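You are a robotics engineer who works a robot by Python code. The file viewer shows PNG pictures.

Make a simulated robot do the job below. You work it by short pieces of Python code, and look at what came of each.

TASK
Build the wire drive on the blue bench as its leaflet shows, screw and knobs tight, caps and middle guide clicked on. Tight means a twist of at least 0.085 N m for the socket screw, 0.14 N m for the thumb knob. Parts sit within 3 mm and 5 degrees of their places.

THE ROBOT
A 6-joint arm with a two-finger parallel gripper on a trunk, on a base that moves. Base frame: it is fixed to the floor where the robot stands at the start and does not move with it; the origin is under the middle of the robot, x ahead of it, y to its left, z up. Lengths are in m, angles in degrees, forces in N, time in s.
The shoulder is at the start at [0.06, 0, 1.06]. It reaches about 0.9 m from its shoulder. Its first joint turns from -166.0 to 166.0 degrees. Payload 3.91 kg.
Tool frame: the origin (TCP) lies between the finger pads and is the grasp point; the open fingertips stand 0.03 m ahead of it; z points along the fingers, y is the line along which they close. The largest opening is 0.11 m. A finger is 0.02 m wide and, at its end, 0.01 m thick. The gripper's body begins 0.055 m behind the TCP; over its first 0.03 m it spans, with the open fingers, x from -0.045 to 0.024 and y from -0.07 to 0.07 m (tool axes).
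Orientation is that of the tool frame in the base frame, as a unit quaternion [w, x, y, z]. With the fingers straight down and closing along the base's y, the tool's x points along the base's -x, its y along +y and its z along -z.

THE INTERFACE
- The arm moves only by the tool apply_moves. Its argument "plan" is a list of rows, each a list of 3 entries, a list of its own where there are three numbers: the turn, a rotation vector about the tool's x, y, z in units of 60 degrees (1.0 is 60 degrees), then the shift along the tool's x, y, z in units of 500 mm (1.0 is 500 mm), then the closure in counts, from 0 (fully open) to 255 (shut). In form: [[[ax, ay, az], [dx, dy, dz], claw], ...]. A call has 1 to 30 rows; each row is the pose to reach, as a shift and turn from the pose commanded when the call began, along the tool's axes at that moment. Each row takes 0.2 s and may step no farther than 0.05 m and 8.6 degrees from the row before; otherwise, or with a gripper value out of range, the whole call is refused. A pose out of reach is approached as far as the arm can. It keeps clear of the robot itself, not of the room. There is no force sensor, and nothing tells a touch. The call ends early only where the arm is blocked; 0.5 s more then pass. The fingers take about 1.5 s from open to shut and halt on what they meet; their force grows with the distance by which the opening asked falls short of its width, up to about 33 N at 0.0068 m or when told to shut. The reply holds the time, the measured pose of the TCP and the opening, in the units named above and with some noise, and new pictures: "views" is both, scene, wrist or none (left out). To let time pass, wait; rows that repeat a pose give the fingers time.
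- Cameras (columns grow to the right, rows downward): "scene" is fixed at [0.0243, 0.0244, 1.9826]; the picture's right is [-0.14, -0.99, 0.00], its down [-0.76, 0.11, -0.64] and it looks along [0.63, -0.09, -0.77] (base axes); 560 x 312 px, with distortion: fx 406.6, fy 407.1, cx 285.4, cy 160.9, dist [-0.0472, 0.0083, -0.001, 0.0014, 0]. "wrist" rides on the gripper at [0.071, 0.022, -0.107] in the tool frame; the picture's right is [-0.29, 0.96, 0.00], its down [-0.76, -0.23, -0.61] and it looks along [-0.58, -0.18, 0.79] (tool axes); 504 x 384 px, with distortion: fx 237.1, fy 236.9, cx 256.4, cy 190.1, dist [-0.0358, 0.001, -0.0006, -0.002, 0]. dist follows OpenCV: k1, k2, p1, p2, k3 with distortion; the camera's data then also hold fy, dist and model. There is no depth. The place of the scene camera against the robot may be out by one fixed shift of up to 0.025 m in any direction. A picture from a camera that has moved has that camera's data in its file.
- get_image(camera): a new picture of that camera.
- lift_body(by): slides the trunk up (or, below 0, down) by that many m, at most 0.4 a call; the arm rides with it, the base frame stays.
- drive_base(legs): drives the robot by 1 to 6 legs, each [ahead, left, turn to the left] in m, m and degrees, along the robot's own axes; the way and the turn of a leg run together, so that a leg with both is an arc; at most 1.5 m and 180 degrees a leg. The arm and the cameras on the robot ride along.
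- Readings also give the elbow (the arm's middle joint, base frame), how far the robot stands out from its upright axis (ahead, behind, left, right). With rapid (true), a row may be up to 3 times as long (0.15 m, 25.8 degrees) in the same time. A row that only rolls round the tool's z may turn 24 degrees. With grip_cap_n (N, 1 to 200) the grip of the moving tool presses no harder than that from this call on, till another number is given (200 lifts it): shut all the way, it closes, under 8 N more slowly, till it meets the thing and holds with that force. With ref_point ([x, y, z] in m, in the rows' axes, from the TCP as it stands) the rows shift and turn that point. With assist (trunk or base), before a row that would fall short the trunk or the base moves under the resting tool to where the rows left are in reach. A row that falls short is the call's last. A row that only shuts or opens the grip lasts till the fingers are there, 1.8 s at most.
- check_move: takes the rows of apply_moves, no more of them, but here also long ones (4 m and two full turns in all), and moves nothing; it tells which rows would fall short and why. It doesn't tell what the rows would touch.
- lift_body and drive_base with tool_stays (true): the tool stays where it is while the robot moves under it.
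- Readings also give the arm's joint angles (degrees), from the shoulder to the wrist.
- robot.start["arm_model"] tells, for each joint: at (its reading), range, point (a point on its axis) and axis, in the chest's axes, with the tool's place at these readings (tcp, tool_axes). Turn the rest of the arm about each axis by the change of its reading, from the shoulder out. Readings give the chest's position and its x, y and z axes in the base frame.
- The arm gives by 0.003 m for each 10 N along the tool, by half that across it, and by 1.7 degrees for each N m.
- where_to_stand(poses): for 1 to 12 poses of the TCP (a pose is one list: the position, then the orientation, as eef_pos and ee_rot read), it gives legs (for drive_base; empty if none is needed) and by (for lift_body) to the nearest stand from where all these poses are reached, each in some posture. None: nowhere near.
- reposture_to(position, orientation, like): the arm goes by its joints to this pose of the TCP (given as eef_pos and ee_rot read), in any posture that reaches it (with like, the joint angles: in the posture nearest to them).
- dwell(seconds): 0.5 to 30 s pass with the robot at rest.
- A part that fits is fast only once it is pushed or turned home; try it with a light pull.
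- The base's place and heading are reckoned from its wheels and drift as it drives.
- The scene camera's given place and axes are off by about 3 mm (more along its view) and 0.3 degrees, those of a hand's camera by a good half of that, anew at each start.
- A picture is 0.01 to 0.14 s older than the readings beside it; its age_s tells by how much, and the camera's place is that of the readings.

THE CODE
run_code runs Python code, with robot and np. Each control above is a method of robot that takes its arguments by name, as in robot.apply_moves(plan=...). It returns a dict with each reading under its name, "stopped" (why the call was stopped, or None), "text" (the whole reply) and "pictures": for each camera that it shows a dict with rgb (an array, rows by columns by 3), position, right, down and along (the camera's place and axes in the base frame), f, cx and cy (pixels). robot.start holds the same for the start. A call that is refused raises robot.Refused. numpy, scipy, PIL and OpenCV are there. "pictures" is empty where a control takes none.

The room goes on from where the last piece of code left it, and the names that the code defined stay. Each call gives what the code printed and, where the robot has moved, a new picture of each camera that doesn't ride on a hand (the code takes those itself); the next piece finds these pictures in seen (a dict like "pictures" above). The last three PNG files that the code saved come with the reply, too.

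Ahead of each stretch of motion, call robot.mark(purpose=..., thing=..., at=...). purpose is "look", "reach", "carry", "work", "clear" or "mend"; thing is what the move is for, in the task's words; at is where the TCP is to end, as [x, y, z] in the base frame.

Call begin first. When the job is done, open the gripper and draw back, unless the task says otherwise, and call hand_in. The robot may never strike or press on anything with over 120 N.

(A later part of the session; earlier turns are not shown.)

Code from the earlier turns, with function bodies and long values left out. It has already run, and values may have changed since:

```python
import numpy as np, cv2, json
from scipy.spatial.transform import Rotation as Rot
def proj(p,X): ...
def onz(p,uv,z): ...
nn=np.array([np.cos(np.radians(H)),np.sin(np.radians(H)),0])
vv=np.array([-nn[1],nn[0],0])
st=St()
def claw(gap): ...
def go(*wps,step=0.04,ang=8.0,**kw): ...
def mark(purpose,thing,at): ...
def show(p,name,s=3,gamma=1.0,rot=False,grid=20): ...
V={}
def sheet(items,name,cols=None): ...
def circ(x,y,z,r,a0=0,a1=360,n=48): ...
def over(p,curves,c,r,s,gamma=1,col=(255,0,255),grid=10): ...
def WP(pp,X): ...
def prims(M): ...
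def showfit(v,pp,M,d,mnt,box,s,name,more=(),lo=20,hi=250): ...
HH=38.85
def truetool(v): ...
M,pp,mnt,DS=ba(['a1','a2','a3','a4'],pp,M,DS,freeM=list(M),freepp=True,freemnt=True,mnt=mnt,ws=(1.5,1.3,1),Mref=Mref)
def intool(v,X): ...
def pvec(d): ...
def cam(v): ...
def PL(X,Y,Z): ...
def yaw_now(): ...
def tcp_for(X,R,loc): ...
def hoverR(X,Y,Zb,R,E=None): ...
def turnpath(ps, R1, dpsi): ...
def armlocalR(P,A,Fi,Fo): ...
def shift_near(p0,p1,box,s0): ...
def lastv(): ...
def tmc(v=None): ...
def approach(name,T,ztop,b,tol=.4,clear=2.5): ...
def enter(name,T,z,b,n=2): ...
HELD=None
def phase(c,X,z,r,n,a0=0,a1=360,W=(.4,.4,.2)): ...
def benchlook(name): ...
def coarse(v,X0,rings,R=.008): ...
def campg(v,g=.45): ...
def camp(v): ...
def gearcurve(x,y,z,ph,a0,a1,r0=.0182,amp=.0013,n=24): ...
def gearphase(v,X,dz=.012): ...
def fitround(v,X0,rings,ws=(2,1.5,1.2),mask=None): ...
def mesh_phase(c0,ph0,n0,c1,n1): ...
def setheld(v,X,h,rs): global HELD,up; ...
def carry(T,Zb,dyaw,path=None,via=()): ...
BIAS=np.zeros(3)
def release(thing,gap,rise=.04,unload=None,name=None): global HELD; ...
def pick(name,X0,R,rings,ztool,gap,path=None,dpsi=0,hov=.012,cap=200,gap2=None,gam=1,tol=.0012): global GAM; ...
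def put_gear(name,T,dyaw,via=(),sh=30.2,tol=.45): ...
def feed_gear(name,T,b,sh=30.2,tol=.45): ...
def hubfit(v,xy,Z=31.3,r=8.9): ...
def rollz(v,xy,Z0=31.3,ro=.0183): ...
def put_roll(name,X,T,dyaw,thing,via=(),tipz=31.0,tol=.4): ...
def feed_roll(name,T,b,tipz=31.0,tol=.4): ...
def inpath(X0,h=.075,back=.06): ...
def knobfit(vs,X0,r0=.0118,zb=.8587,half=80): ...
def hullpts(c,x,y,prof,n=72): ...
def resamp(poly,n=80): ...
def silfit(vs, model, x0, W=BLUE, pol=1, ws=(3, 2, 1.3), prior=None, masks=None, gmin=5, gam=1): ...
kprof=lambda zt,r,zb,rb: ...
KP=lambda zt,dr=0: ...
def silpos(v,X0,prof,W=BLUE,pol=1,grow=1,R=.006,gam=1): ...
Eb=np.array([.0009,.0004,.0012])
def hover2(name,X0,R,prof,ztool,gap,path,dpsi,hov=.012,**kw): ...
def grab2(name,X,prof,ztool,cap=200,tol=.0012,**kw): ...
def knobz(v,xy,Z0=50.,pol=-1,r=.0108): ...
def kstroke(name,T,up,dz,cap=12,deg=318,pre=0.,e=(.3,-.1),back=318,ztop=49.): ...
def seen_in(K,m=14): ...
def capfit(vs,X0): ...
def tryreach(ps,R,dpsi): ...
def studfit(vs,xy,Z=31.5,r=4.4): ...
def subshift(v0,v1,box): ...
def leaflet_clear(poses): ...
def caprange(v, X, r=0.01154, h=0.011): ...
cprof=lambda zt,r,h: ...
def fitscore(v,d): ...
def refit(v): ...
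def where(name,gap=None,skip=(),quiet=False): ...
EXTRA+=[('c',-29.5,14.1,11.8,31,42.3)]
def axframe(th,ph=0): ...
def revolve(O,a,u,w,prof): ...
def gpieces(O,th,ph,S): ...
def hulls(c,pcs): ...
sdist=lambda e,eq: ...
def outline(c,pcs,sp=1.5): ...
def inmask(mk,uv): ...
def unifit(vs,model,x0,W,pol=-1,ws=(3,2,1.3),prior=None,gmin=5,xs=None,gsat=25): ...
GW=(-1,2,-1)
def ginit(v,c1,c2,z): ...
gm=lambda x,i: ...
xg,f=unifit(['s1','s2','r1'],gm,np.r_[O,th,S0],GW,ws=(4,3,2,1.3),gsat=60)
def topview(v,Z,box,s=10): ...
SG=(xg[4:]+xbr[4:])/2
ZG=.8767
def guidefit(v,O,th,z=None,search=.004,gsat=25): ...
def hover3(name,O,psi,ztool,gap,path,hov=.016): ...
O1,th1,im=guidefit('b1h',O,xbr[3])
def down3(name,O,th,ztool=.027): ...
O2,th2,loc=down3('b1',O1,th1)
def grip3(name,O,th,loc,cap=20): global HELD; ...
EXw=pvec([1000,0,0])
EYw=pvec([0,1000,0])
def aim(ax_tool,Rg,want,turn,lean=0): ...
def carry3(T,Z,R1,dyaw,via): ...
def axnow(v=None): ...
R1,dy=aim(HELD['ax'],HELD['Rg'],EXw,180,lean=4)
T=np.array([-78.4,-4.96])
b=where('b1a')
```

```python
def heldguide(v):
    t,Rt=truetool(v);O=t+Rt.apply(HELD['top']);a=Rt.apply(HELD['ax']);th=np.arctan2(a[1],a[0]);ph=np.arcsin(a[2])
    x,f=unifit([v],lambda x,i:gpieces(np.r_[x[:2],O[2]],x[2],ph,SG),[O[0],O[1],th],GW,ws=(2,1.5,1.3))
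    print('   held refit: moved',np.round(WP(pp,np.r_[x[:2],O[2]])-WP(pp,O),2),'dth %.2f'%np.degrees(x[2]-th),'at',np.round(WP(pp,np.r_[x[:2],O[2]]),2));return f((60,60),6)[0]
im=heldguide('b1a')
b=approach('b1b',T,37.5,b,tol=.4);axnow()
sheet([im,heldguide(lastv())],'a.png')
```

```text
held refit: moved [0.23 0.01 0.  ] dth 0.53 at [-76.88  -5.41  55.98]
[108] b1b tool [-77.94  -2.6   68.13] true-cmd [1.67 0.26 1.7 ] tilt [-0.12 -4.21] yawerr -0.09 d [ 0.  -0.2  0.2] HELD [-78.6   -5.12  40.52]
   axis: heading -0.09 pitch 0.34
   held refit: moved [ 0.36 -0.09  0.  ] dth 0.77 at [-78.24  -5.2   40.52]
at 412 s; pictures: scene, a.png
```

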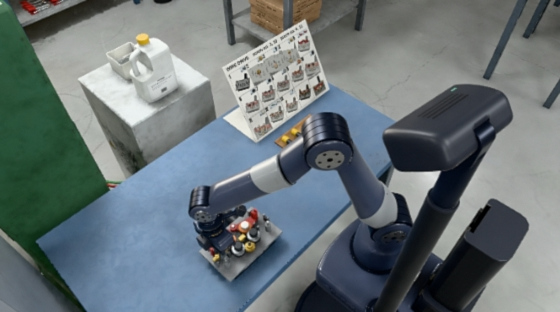

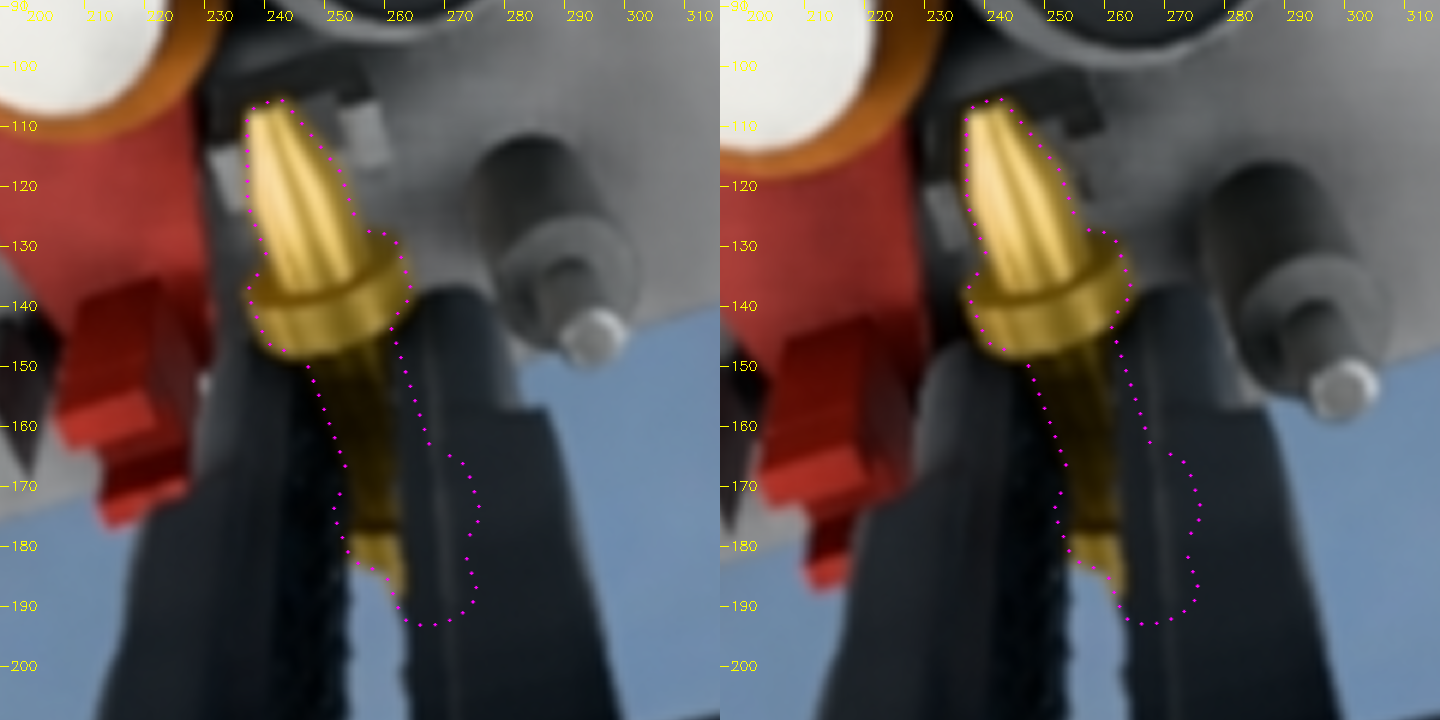

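```python
T=np.array([-78.5,-4.96])
b=enter('b1c',T,33.5,b,n=2)
if b[2]<34.6:
    b=enter('b1e',T,24.3,b,n=3);axnow()
sheet([heldguide(lastv())],'a.png')
```

```text
[106] b1c tool [-77.76  -2.52  61.15] true-cmd [1.8  0.24 1.75] tilt [-0.19 -4.16] yawerr -0.17 d [-0.1 -0.6  0.2] HELD [-78.45  -5.01  33.54]
   z lag 0.05
[103] b1e tool [-77.26  -2.28  53.85] true-cmd [2.33 0.46 3.69] tilt [-0.13 -4.13] yawerr -0.13 d [ 0.2 -0.5  1.3] HELD [-77.92  -4.75  26.24]
   z lag 1.94
   axis: heading -0.13 pitch 0.33
   held refit: moved [ 0.01 -0.2   0.  ] dth 0.82 at [-77.91  -4.95  26.24]
at 413 s; pictures: scene, a.png
```

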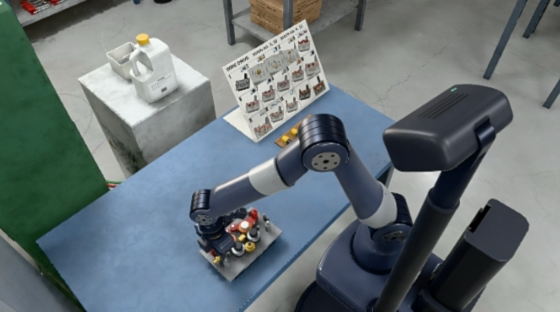

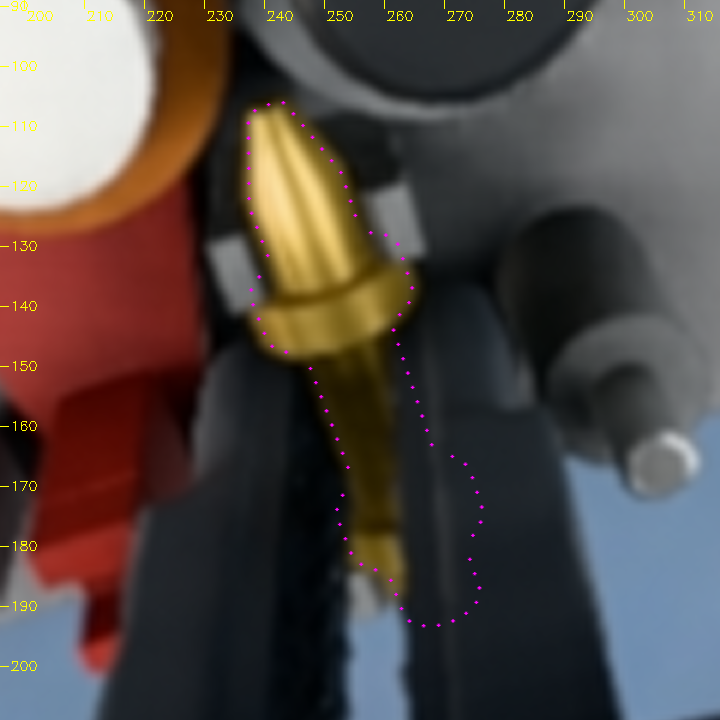

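```python
def release3(thing,name,gap=.0125,dy=.5):
    global HELD
    u=max(0,tmc()[2]-1.6)
    mark('clear',thing,st.p+[0,0,.045])
    go(dict(p=st.p+pvec([0,0,u*.8])),dict(p=st.p+pvec([0,dy,u*.8]),c=claw(gap),n=2),dict(p=st.p+pvec([0,dy+1.8,u+28])),dict(p=st.p+pvec([0,dy+2.5,u+45])),quiet=True);HELD=None;where(name)
release3('brass guide','b1r');print(st.last['finger_gap'])
def seatedguide(vs,X_,th):
    O=PL(X_,-5,25.5)
    x,f=unifit(vs,lambda x,i:gpieces(x[:3],x[3],x[4],SG),[*O,th,0],GW,ws=(3,2,1.3),prior=lambda x:[(x[2]-O[2])/.002*.3,x[4]/.02*.3])
    print('guide centre',np.round(WP(pp,x[:3]),2),'heading',round(np.degrees(x[3]-th),2),'pitch',round(np.degrees(x[4]),2),'rms',round(unifit.rms,2));return f((60,60),6)
thX=np.arctan2(EXw[1],EXw[0])
sheet(seatedguide(['b1r'],-78.4,thX),'a.png');show(V['b1r'],'b.png',3)
```

```text
[149] b1r tool [-77.84   0.36  99.23] true-cmd [1.75 0.09 1.99] tilt [-0.42 -3.75] yawerr -0.16 d [ 0.2 -0.6  1.3]
0.0129
guide centre [-77.57  -5.07  27.06] heading 0.21 pitch 0.8 rms 0.15
at 415 s; pictures: scene, a.png, b.png
```

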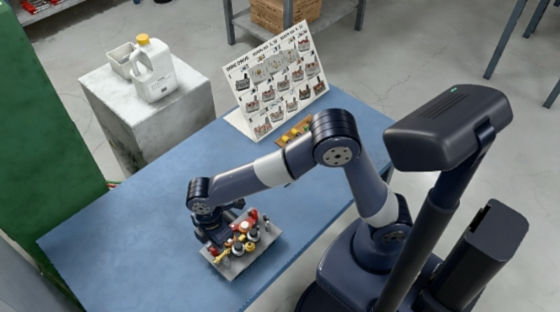

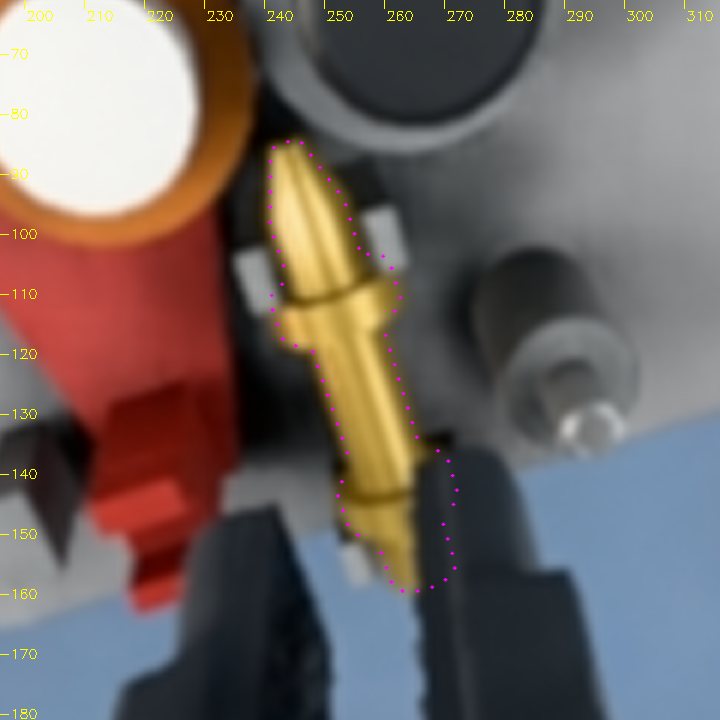

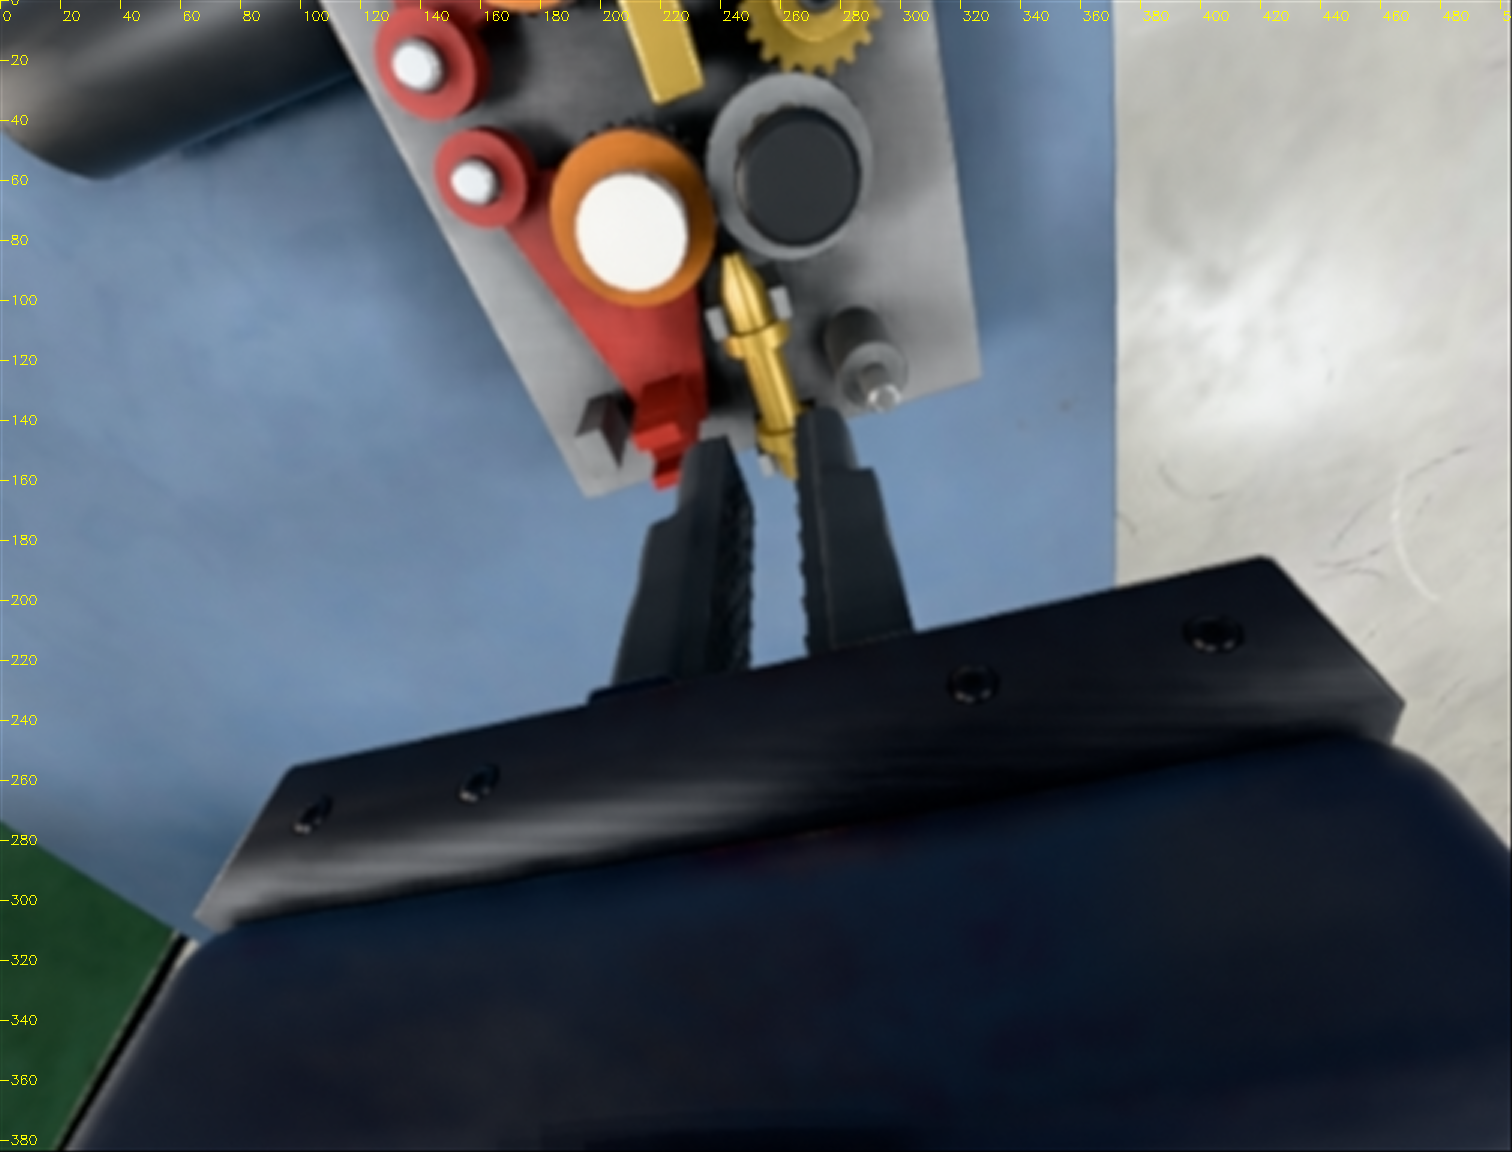

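```python
EXTRA+=[('b',-75.4,-5,30.5,4.8,21,30.8),('b',-64,-5,2.4,8,18,34),('b',-92.3,-5,2.4,8,18,34)]
O=np.r_[xg[:2],ZG];Oq,thq,_=guidefit('b1h',O,xg[3]);print(Oq,np.degrees(thq-xg[3]))
psi=(np.degrees(xg[3])-HH-180+180)%360-180;print(psi,yaw_now())
mark('reach','green guide',O+[0,0,.027])
hover3('b2',O,psi,.027,.021,inpath(O,h=.08))
O1,th1,im=guidefit('b2h',O,xg[3],gsat=60);print(O1,np.round((O1-O)*1e3,1),np.degrees(th1-xg[3]),unifit.rms,'err',np.round((truetool('b2h')[0]-st.p)*1e3,1),np.round(intool('b2h',O1)*1e3,1))
show(V['b2h'],'b.png',3)
assert unifit.rms<.45 and np.linalg.norm(O1-O)<.004
O2,th2,loc=down3('b2',O1,th1,.0265)
```

```text
[ 1.0628 -0.2066  0.8767] -0.028146311631073877
-8.603450949166927 90.09342108065363
  t 418.6 gap 0.0211 q7 -18.3 eef-cmd [-0.5  1.5 -0.2] 
[ 1.0621 -0.2075  0.8767] [-1.3  0.3  0. ] 0.22723777785762456 0.09921016250783993 err [-0.1  1.5  0.9] [ 0.6 -0.4 42.7]
down: in tool [-0.78  0.23 26.8 ] rms 0.23 dth -0.13
at 419 s; pictures: scene, b.png, a.png
```

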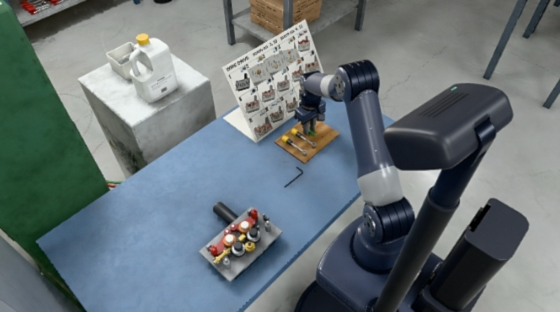

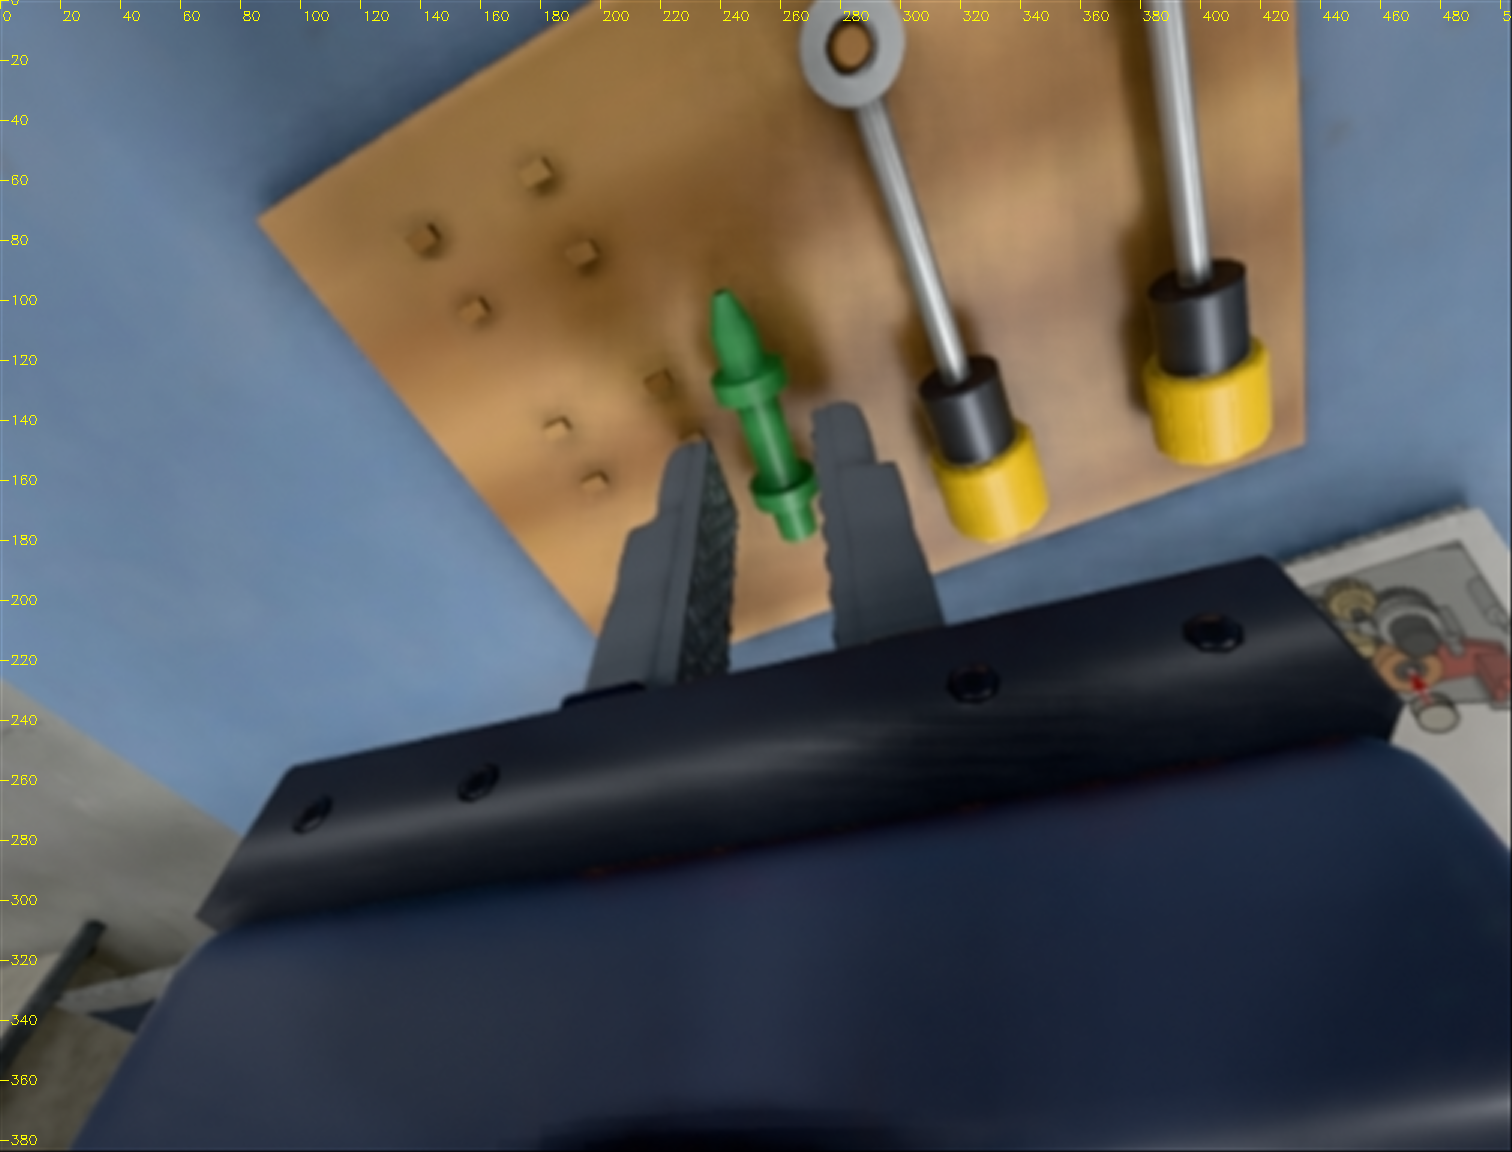

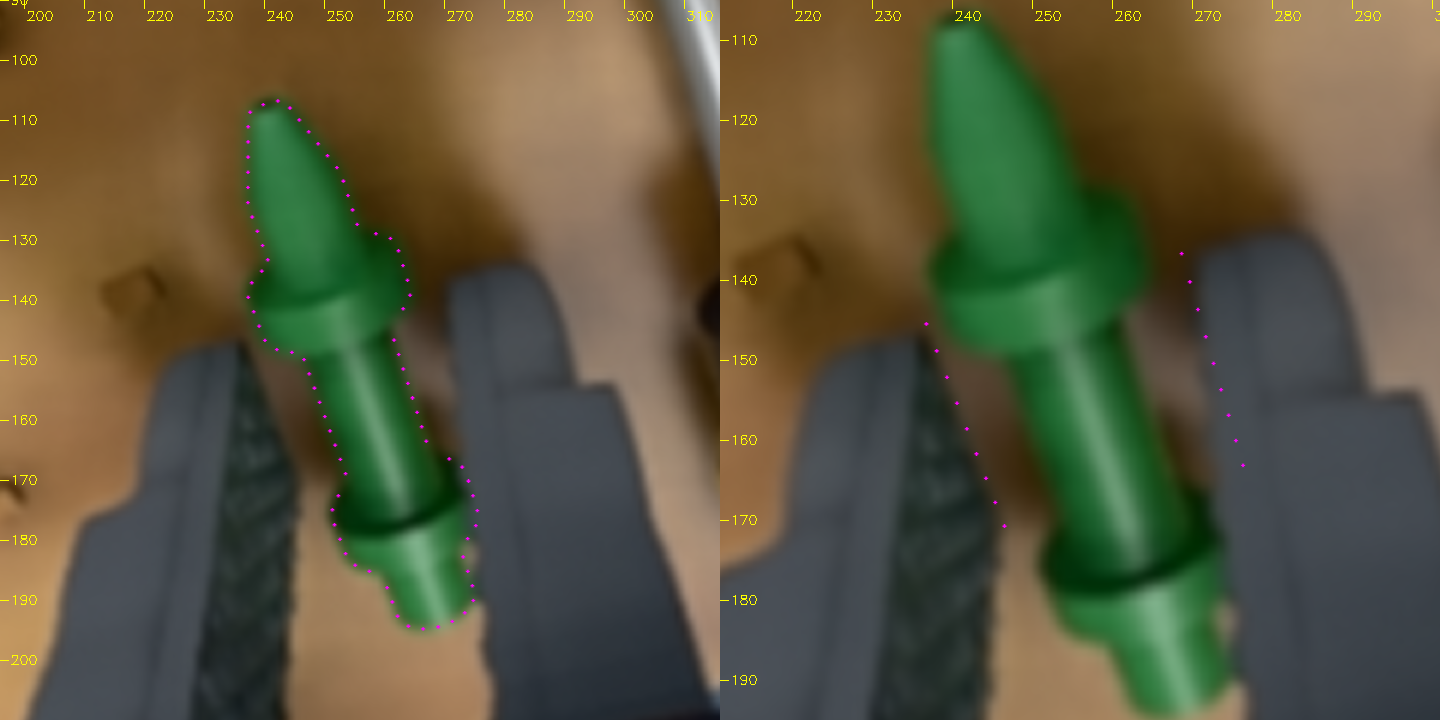

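```python
grip3('b2',O2,th2,loc)
assert .0075<st.last['finger_gap']<.0105
R1,dy=aim(HELD['ax'],HELD['Rg'],-EXw,-81,lean=4);print(dy)
T=np.array([78.5,-4.96])
mark('carry','green guide',PL(T[0],T[1],53))
carry3(T,56,R1,dy,[st.p+[0,0,.075]+.04*vv-.03*nn]);b=where('b2a');axnow()
sheet([heldguide('b2a')],'b.png');show(V['b2a'],'c.png',3)
```

```text
t 420.5 gap 0.0089 q7 -18.3 eef-cmd [-0.8  0.5  0. ] 
grip: in tool [-1.26  0.55 26.72] axis [ 1.     -0.0061  0.0028] rms 0.25
-81.6634023780432
[92] b2a tool [74.8  -4.84 82.81] true-cmd [-1.32 -0.54  1.31] tilt [-0.02 -4.03] yawerr -0.14 d [-0.5 -0.4  0.9] HELD [76.05 -6.18 56.11]
   axis: heading 179.86 pitch -0.15
   held refit: moved [-0.11 -0.42  0.  ] dth -1.13 at [75.94 -6.6  56.11]
at 424 s; pictures: scene, a.png, b.png, c.png
```

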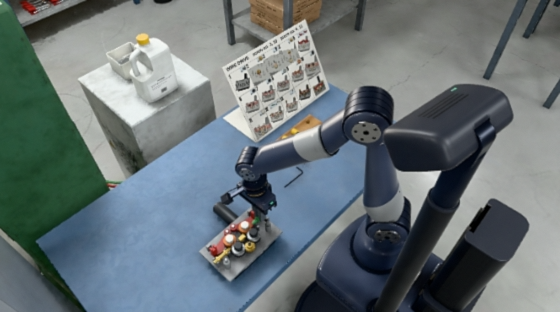

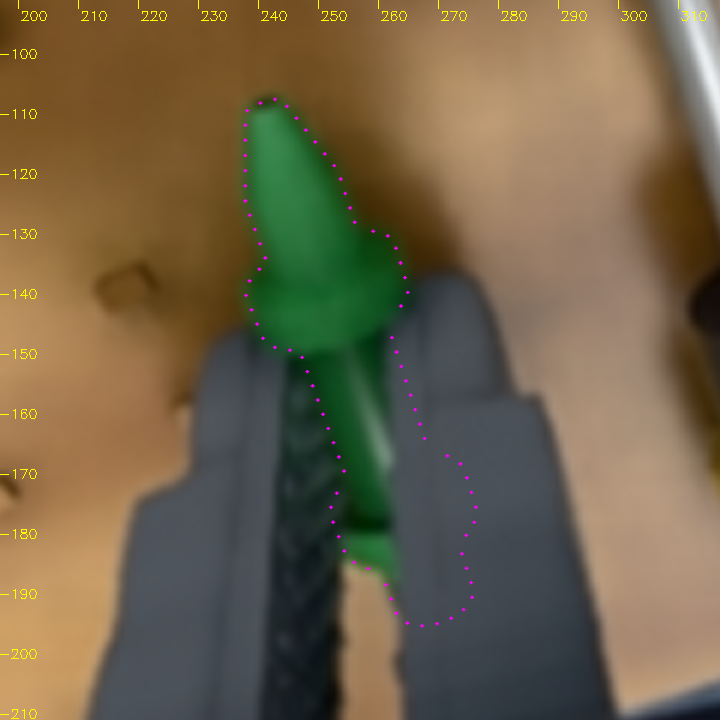

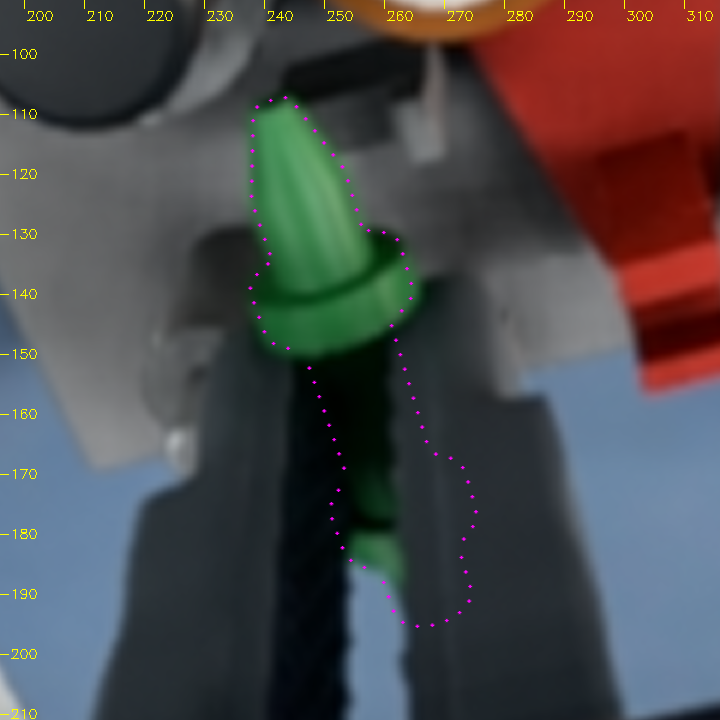

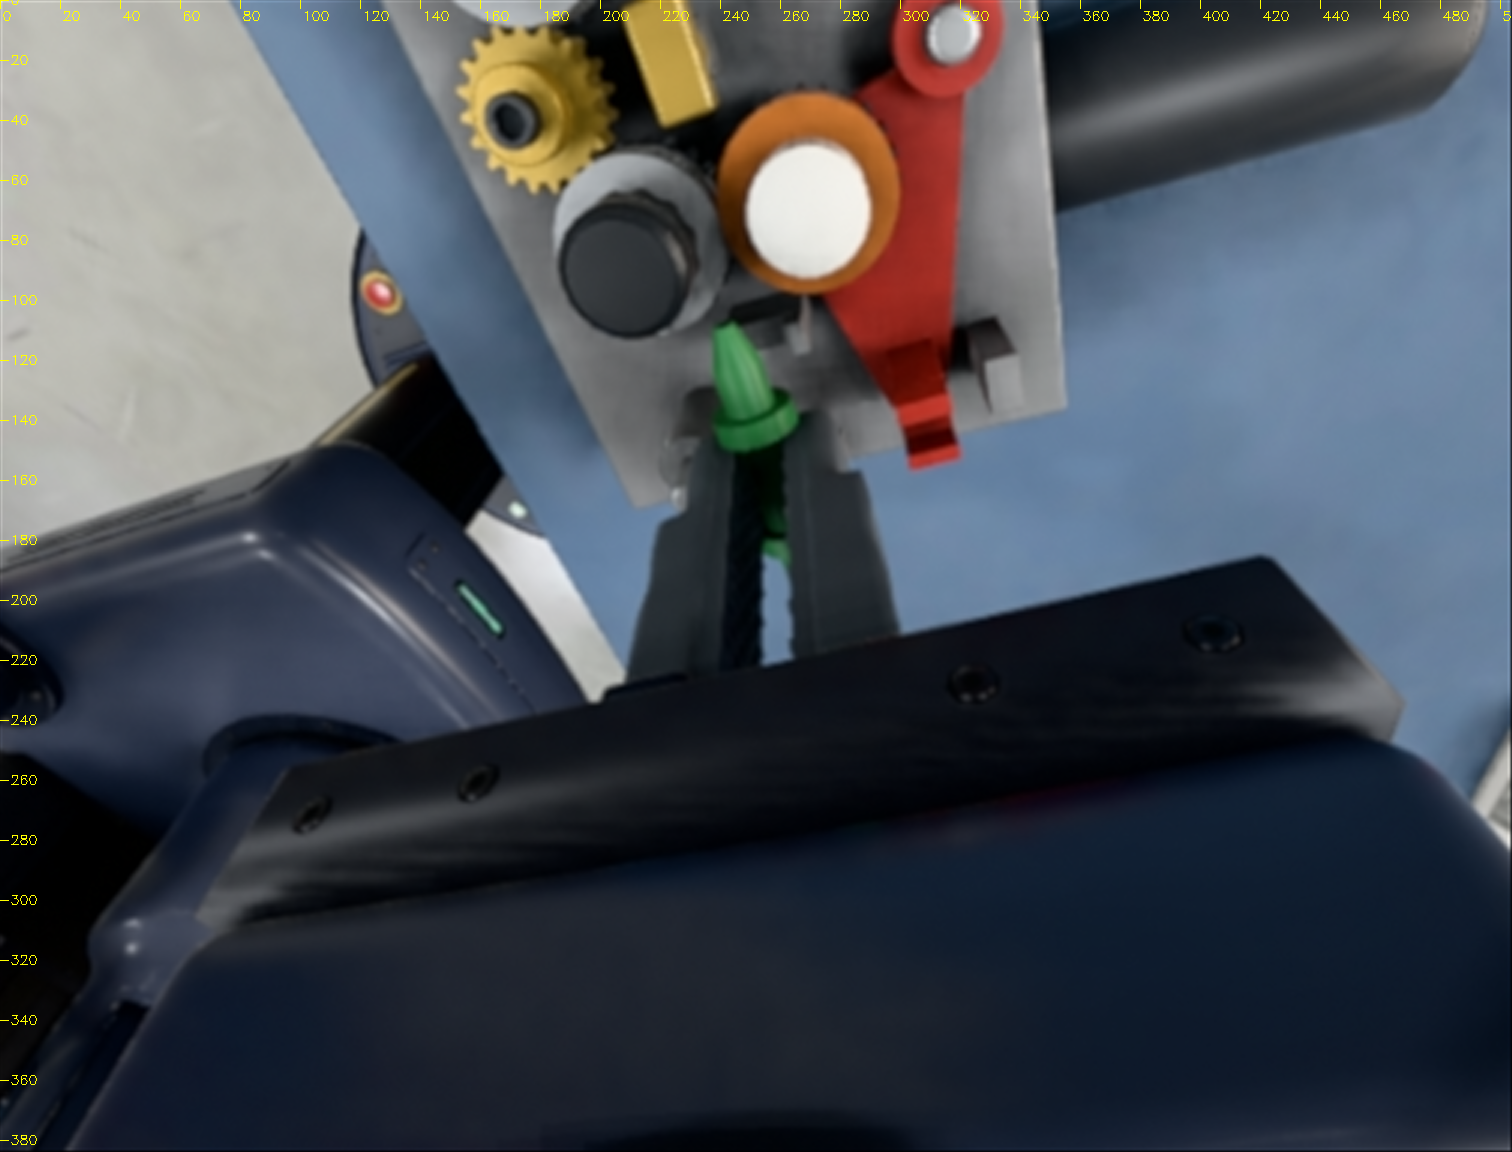

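```python
b=approach('b2b',T,37.5,b,tol=.45);axnow();v=lastv()
more=[circ(*PL(29.9,-23.5,48.6),.0105,0,350,30),circ(*PL(0,-37.4,35),.0043,0,340,16)]
showfit(v,pp,M,DS[v],mnt,(130,0,380,190),6,'a.png',more=more)
sheet([heldguide(v)],'b.png')
```

```text
[86] b2b tool [76.03 -4.18 67.27] true-cmd [-1.53 -0.65  1.84] tilt [ 0.04 -3.86] yawerr -0.11 d [-0.1 -0.9  0.2] HELD [77.31 -5.45 40.57]
[87] b2b_0 tool [77.58 -3.19 66.76] true-cmd [-0.87 -0.02  2.22] tilt [ 0.01 -3.9 ] yawerr -0.07 d [-1.3  0.3  0.6] HELD [78.85 -4.47 40.07]
[87] b2b_1 tool [77.46 -3.43 66.32] true-cmd [-0.74  0.1   2.32] tilt [ 0.03 -3.89] yawerr -0.08 d [-1.2  0.3  0.7] HELD [78.73 -4.71 39.63]
   axis: heading 179.92 pitch -0.20
   held refit: moved [-0.6   0.03  0.  ] dth -0.19 at [78.13 -4.68 39.63]
at 426 s; pictures: scene, a.png, b.png
```

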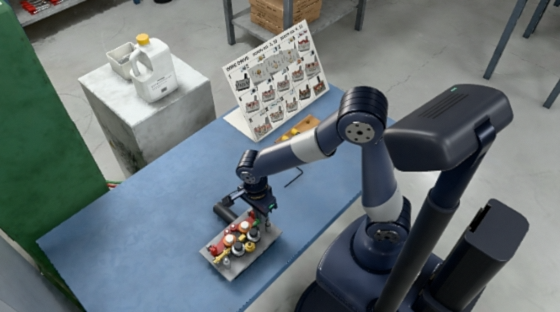

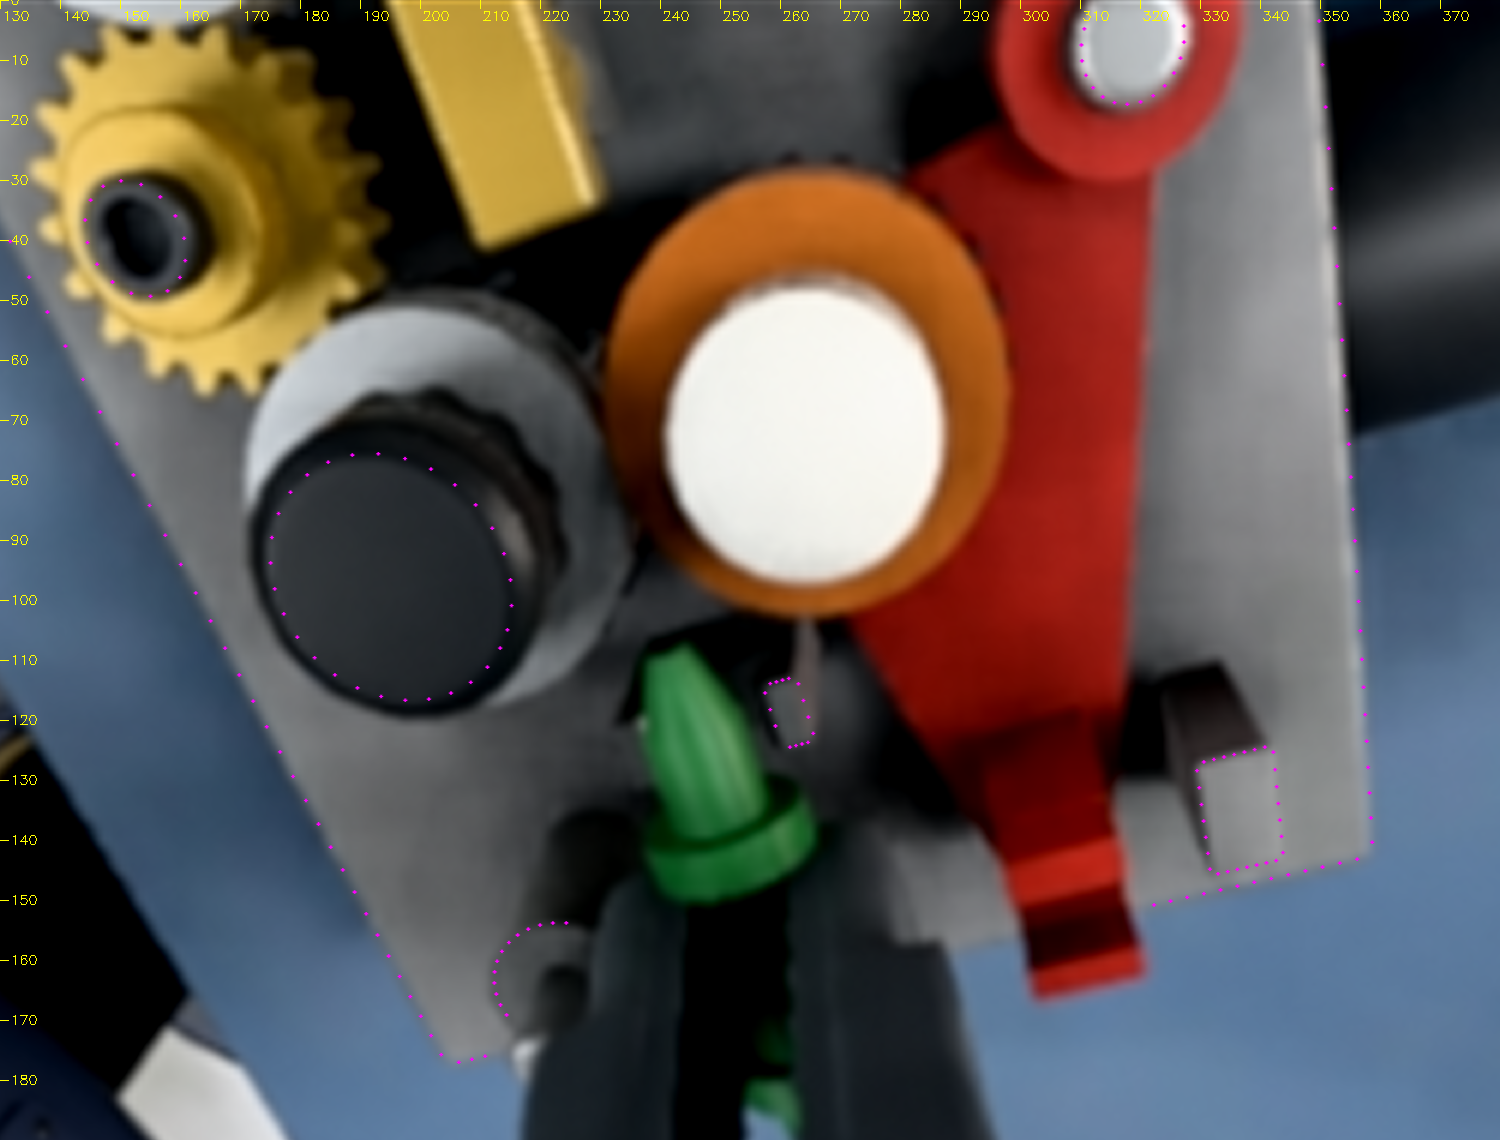

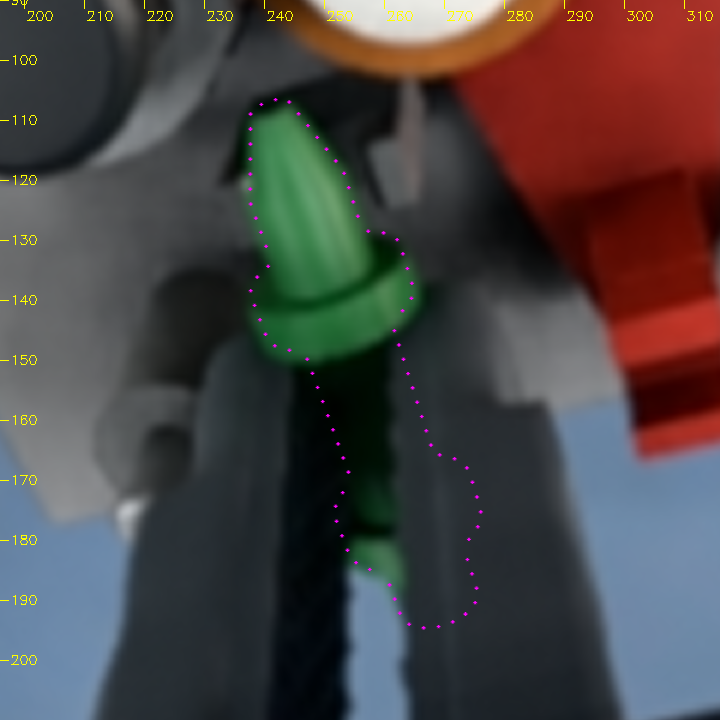

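```python
b=enter('b2c',T,33.5,b,n=2)
if b[2]<34.6:
    b=enter('b2e',T,24.9,b,n=3);axnow()
sheet([heldguide(lastv())],'a.png')
```

```text
[79] b2c tool [77.37 -4.24 60.28] true-cmd [-0.68 -0.56  2.4 ] tilt [-0.05 -3.9 ] yawerr -0.10 d [-0.2  1.2 -0.5] HELD [78.61 -5.52 33.58]
   z lag 0.08
[79] b2e tool [77.09 -3.32 53.06] true-cmd [-0.9   0.02  3.87] tilt [-0.13 -3.93] yawerr -0.04 d [-0.1  0.9  0.2] HELD [78.29 -4.62 26.36]
   z lag 1.46
   axis: heading 179.96 pitch -0.03
   held refit: moved [-1.2  -0.93  0.  ] dth -2.16 at [77.09 -5.55 26.36]
at 428 s; pictures: scene, a.png
```

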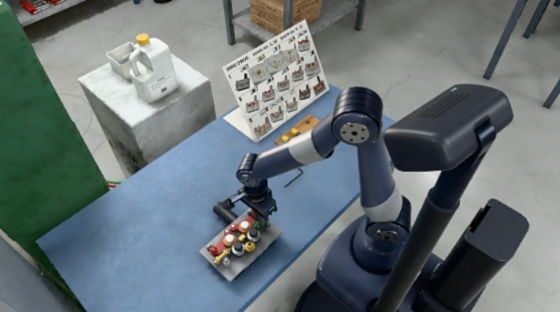

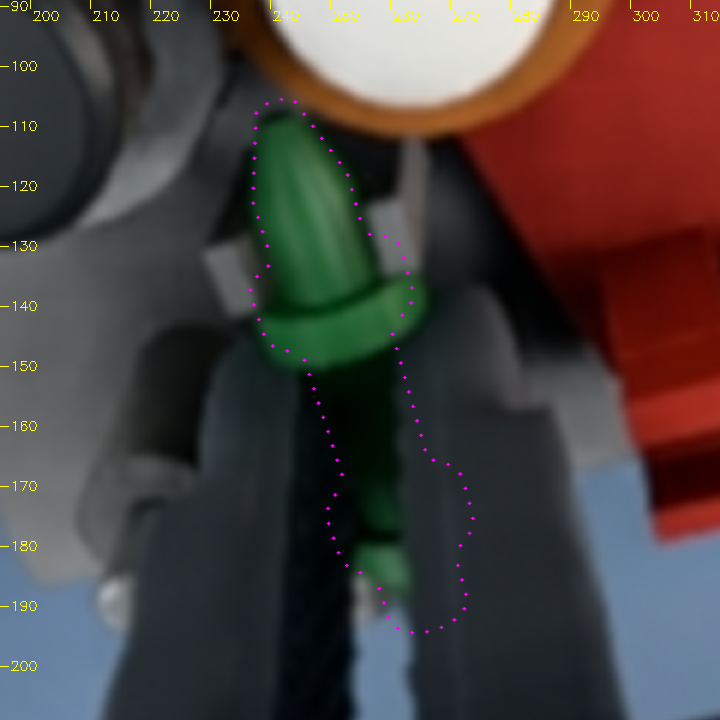

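```python
release3('green guide','b2r')
EXTRA+=[('b',75.4,-5,30.5,4.8,21,30.8),('b',64,-5,2.4,8,18,34),('b',92.3,-5,2.4,8,18,34)]
sheet(seatedguide(['b2r'],78.4,thX+np.pi),'a.png')
c=camp('s1');RA=onz(c,(318,100),.885);RB=onz(c,(372,105),.885);print(RA,RB,seen_in(RA,25),seen_in(RB,25))
show(V['s2'],'b.png',3)
sheet([over(cam(v),[],proj(camp(v),(RA+RB)/2),(70,60),6,1) for v in ['r1','c2h']],'c.png')
```

```text
[123] b2r tool [77.25 -0.46 98.43] true-cmd [-0.74 -0.12  1.97] tilt [-0.04 -3.94] yawerr -0.12 d [ 0.5  0.1 -0.3]
guide centre [76.09 -3.73 32.91] heading -0.88 pitch 3.31 rms 0.41
[ 1.0229 -0.1846  0.885 ] [ 0.9933 -0.1461  0.885 ] [(0.137, 'b2d', True), (0.137, 'b2g', True), (0.144, 'b1h', True), (0.152, 'b2h', True), (0.214, 's2', True), (0.224, 's1', True), (0.321, 'r1', True), (0.538, 'c1a', True), (0.546, 'c1r', True), (0.575, 'a8', True), (0.577, 'a7', True), (0.578, 'm13', True), (0.579, 'a6', True), (0.581, 'a5', True), (0.583, 'a4', True), (0.592, 'a9', True)] [(0.15, 'b2d', True), (0.15, 'b2g', True), (0.163, 'b2h', True), (0.241, 's1', True), (0.242, 's2', True), (0.49, 'c1e', True), (0.49, 'c1f', True), (0.491, 'c1p', True), (0.491, 'c1q', True), (0.492, 'c1c', True), (0.494, 'c1b_1', True), (0.494, 'c1b_2', True), (0.495, 'c1b', True), (0.495, 'c1b_0', True), (0.499, 'c1a', True), (0.507, 'c1r', True), (0.519, 'm10', True), (0.519, 'm11', True), (0.519, 'm12', True), (0.52, 'm9', True), (0.521, 'm7', True), (0.521, 'm8_0', True), (0.525, 'm6', True), (0.535, 'a8', True), (0.538, 'a7', True), (0.538, 'm13', True), (0.54, 'a6', True), (0.542, 'a5', True), (0.545, 'a4', True), (0.554, 'a9', True)]
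at 429 s; pictures: scene, a.png, b.png, c.png
```

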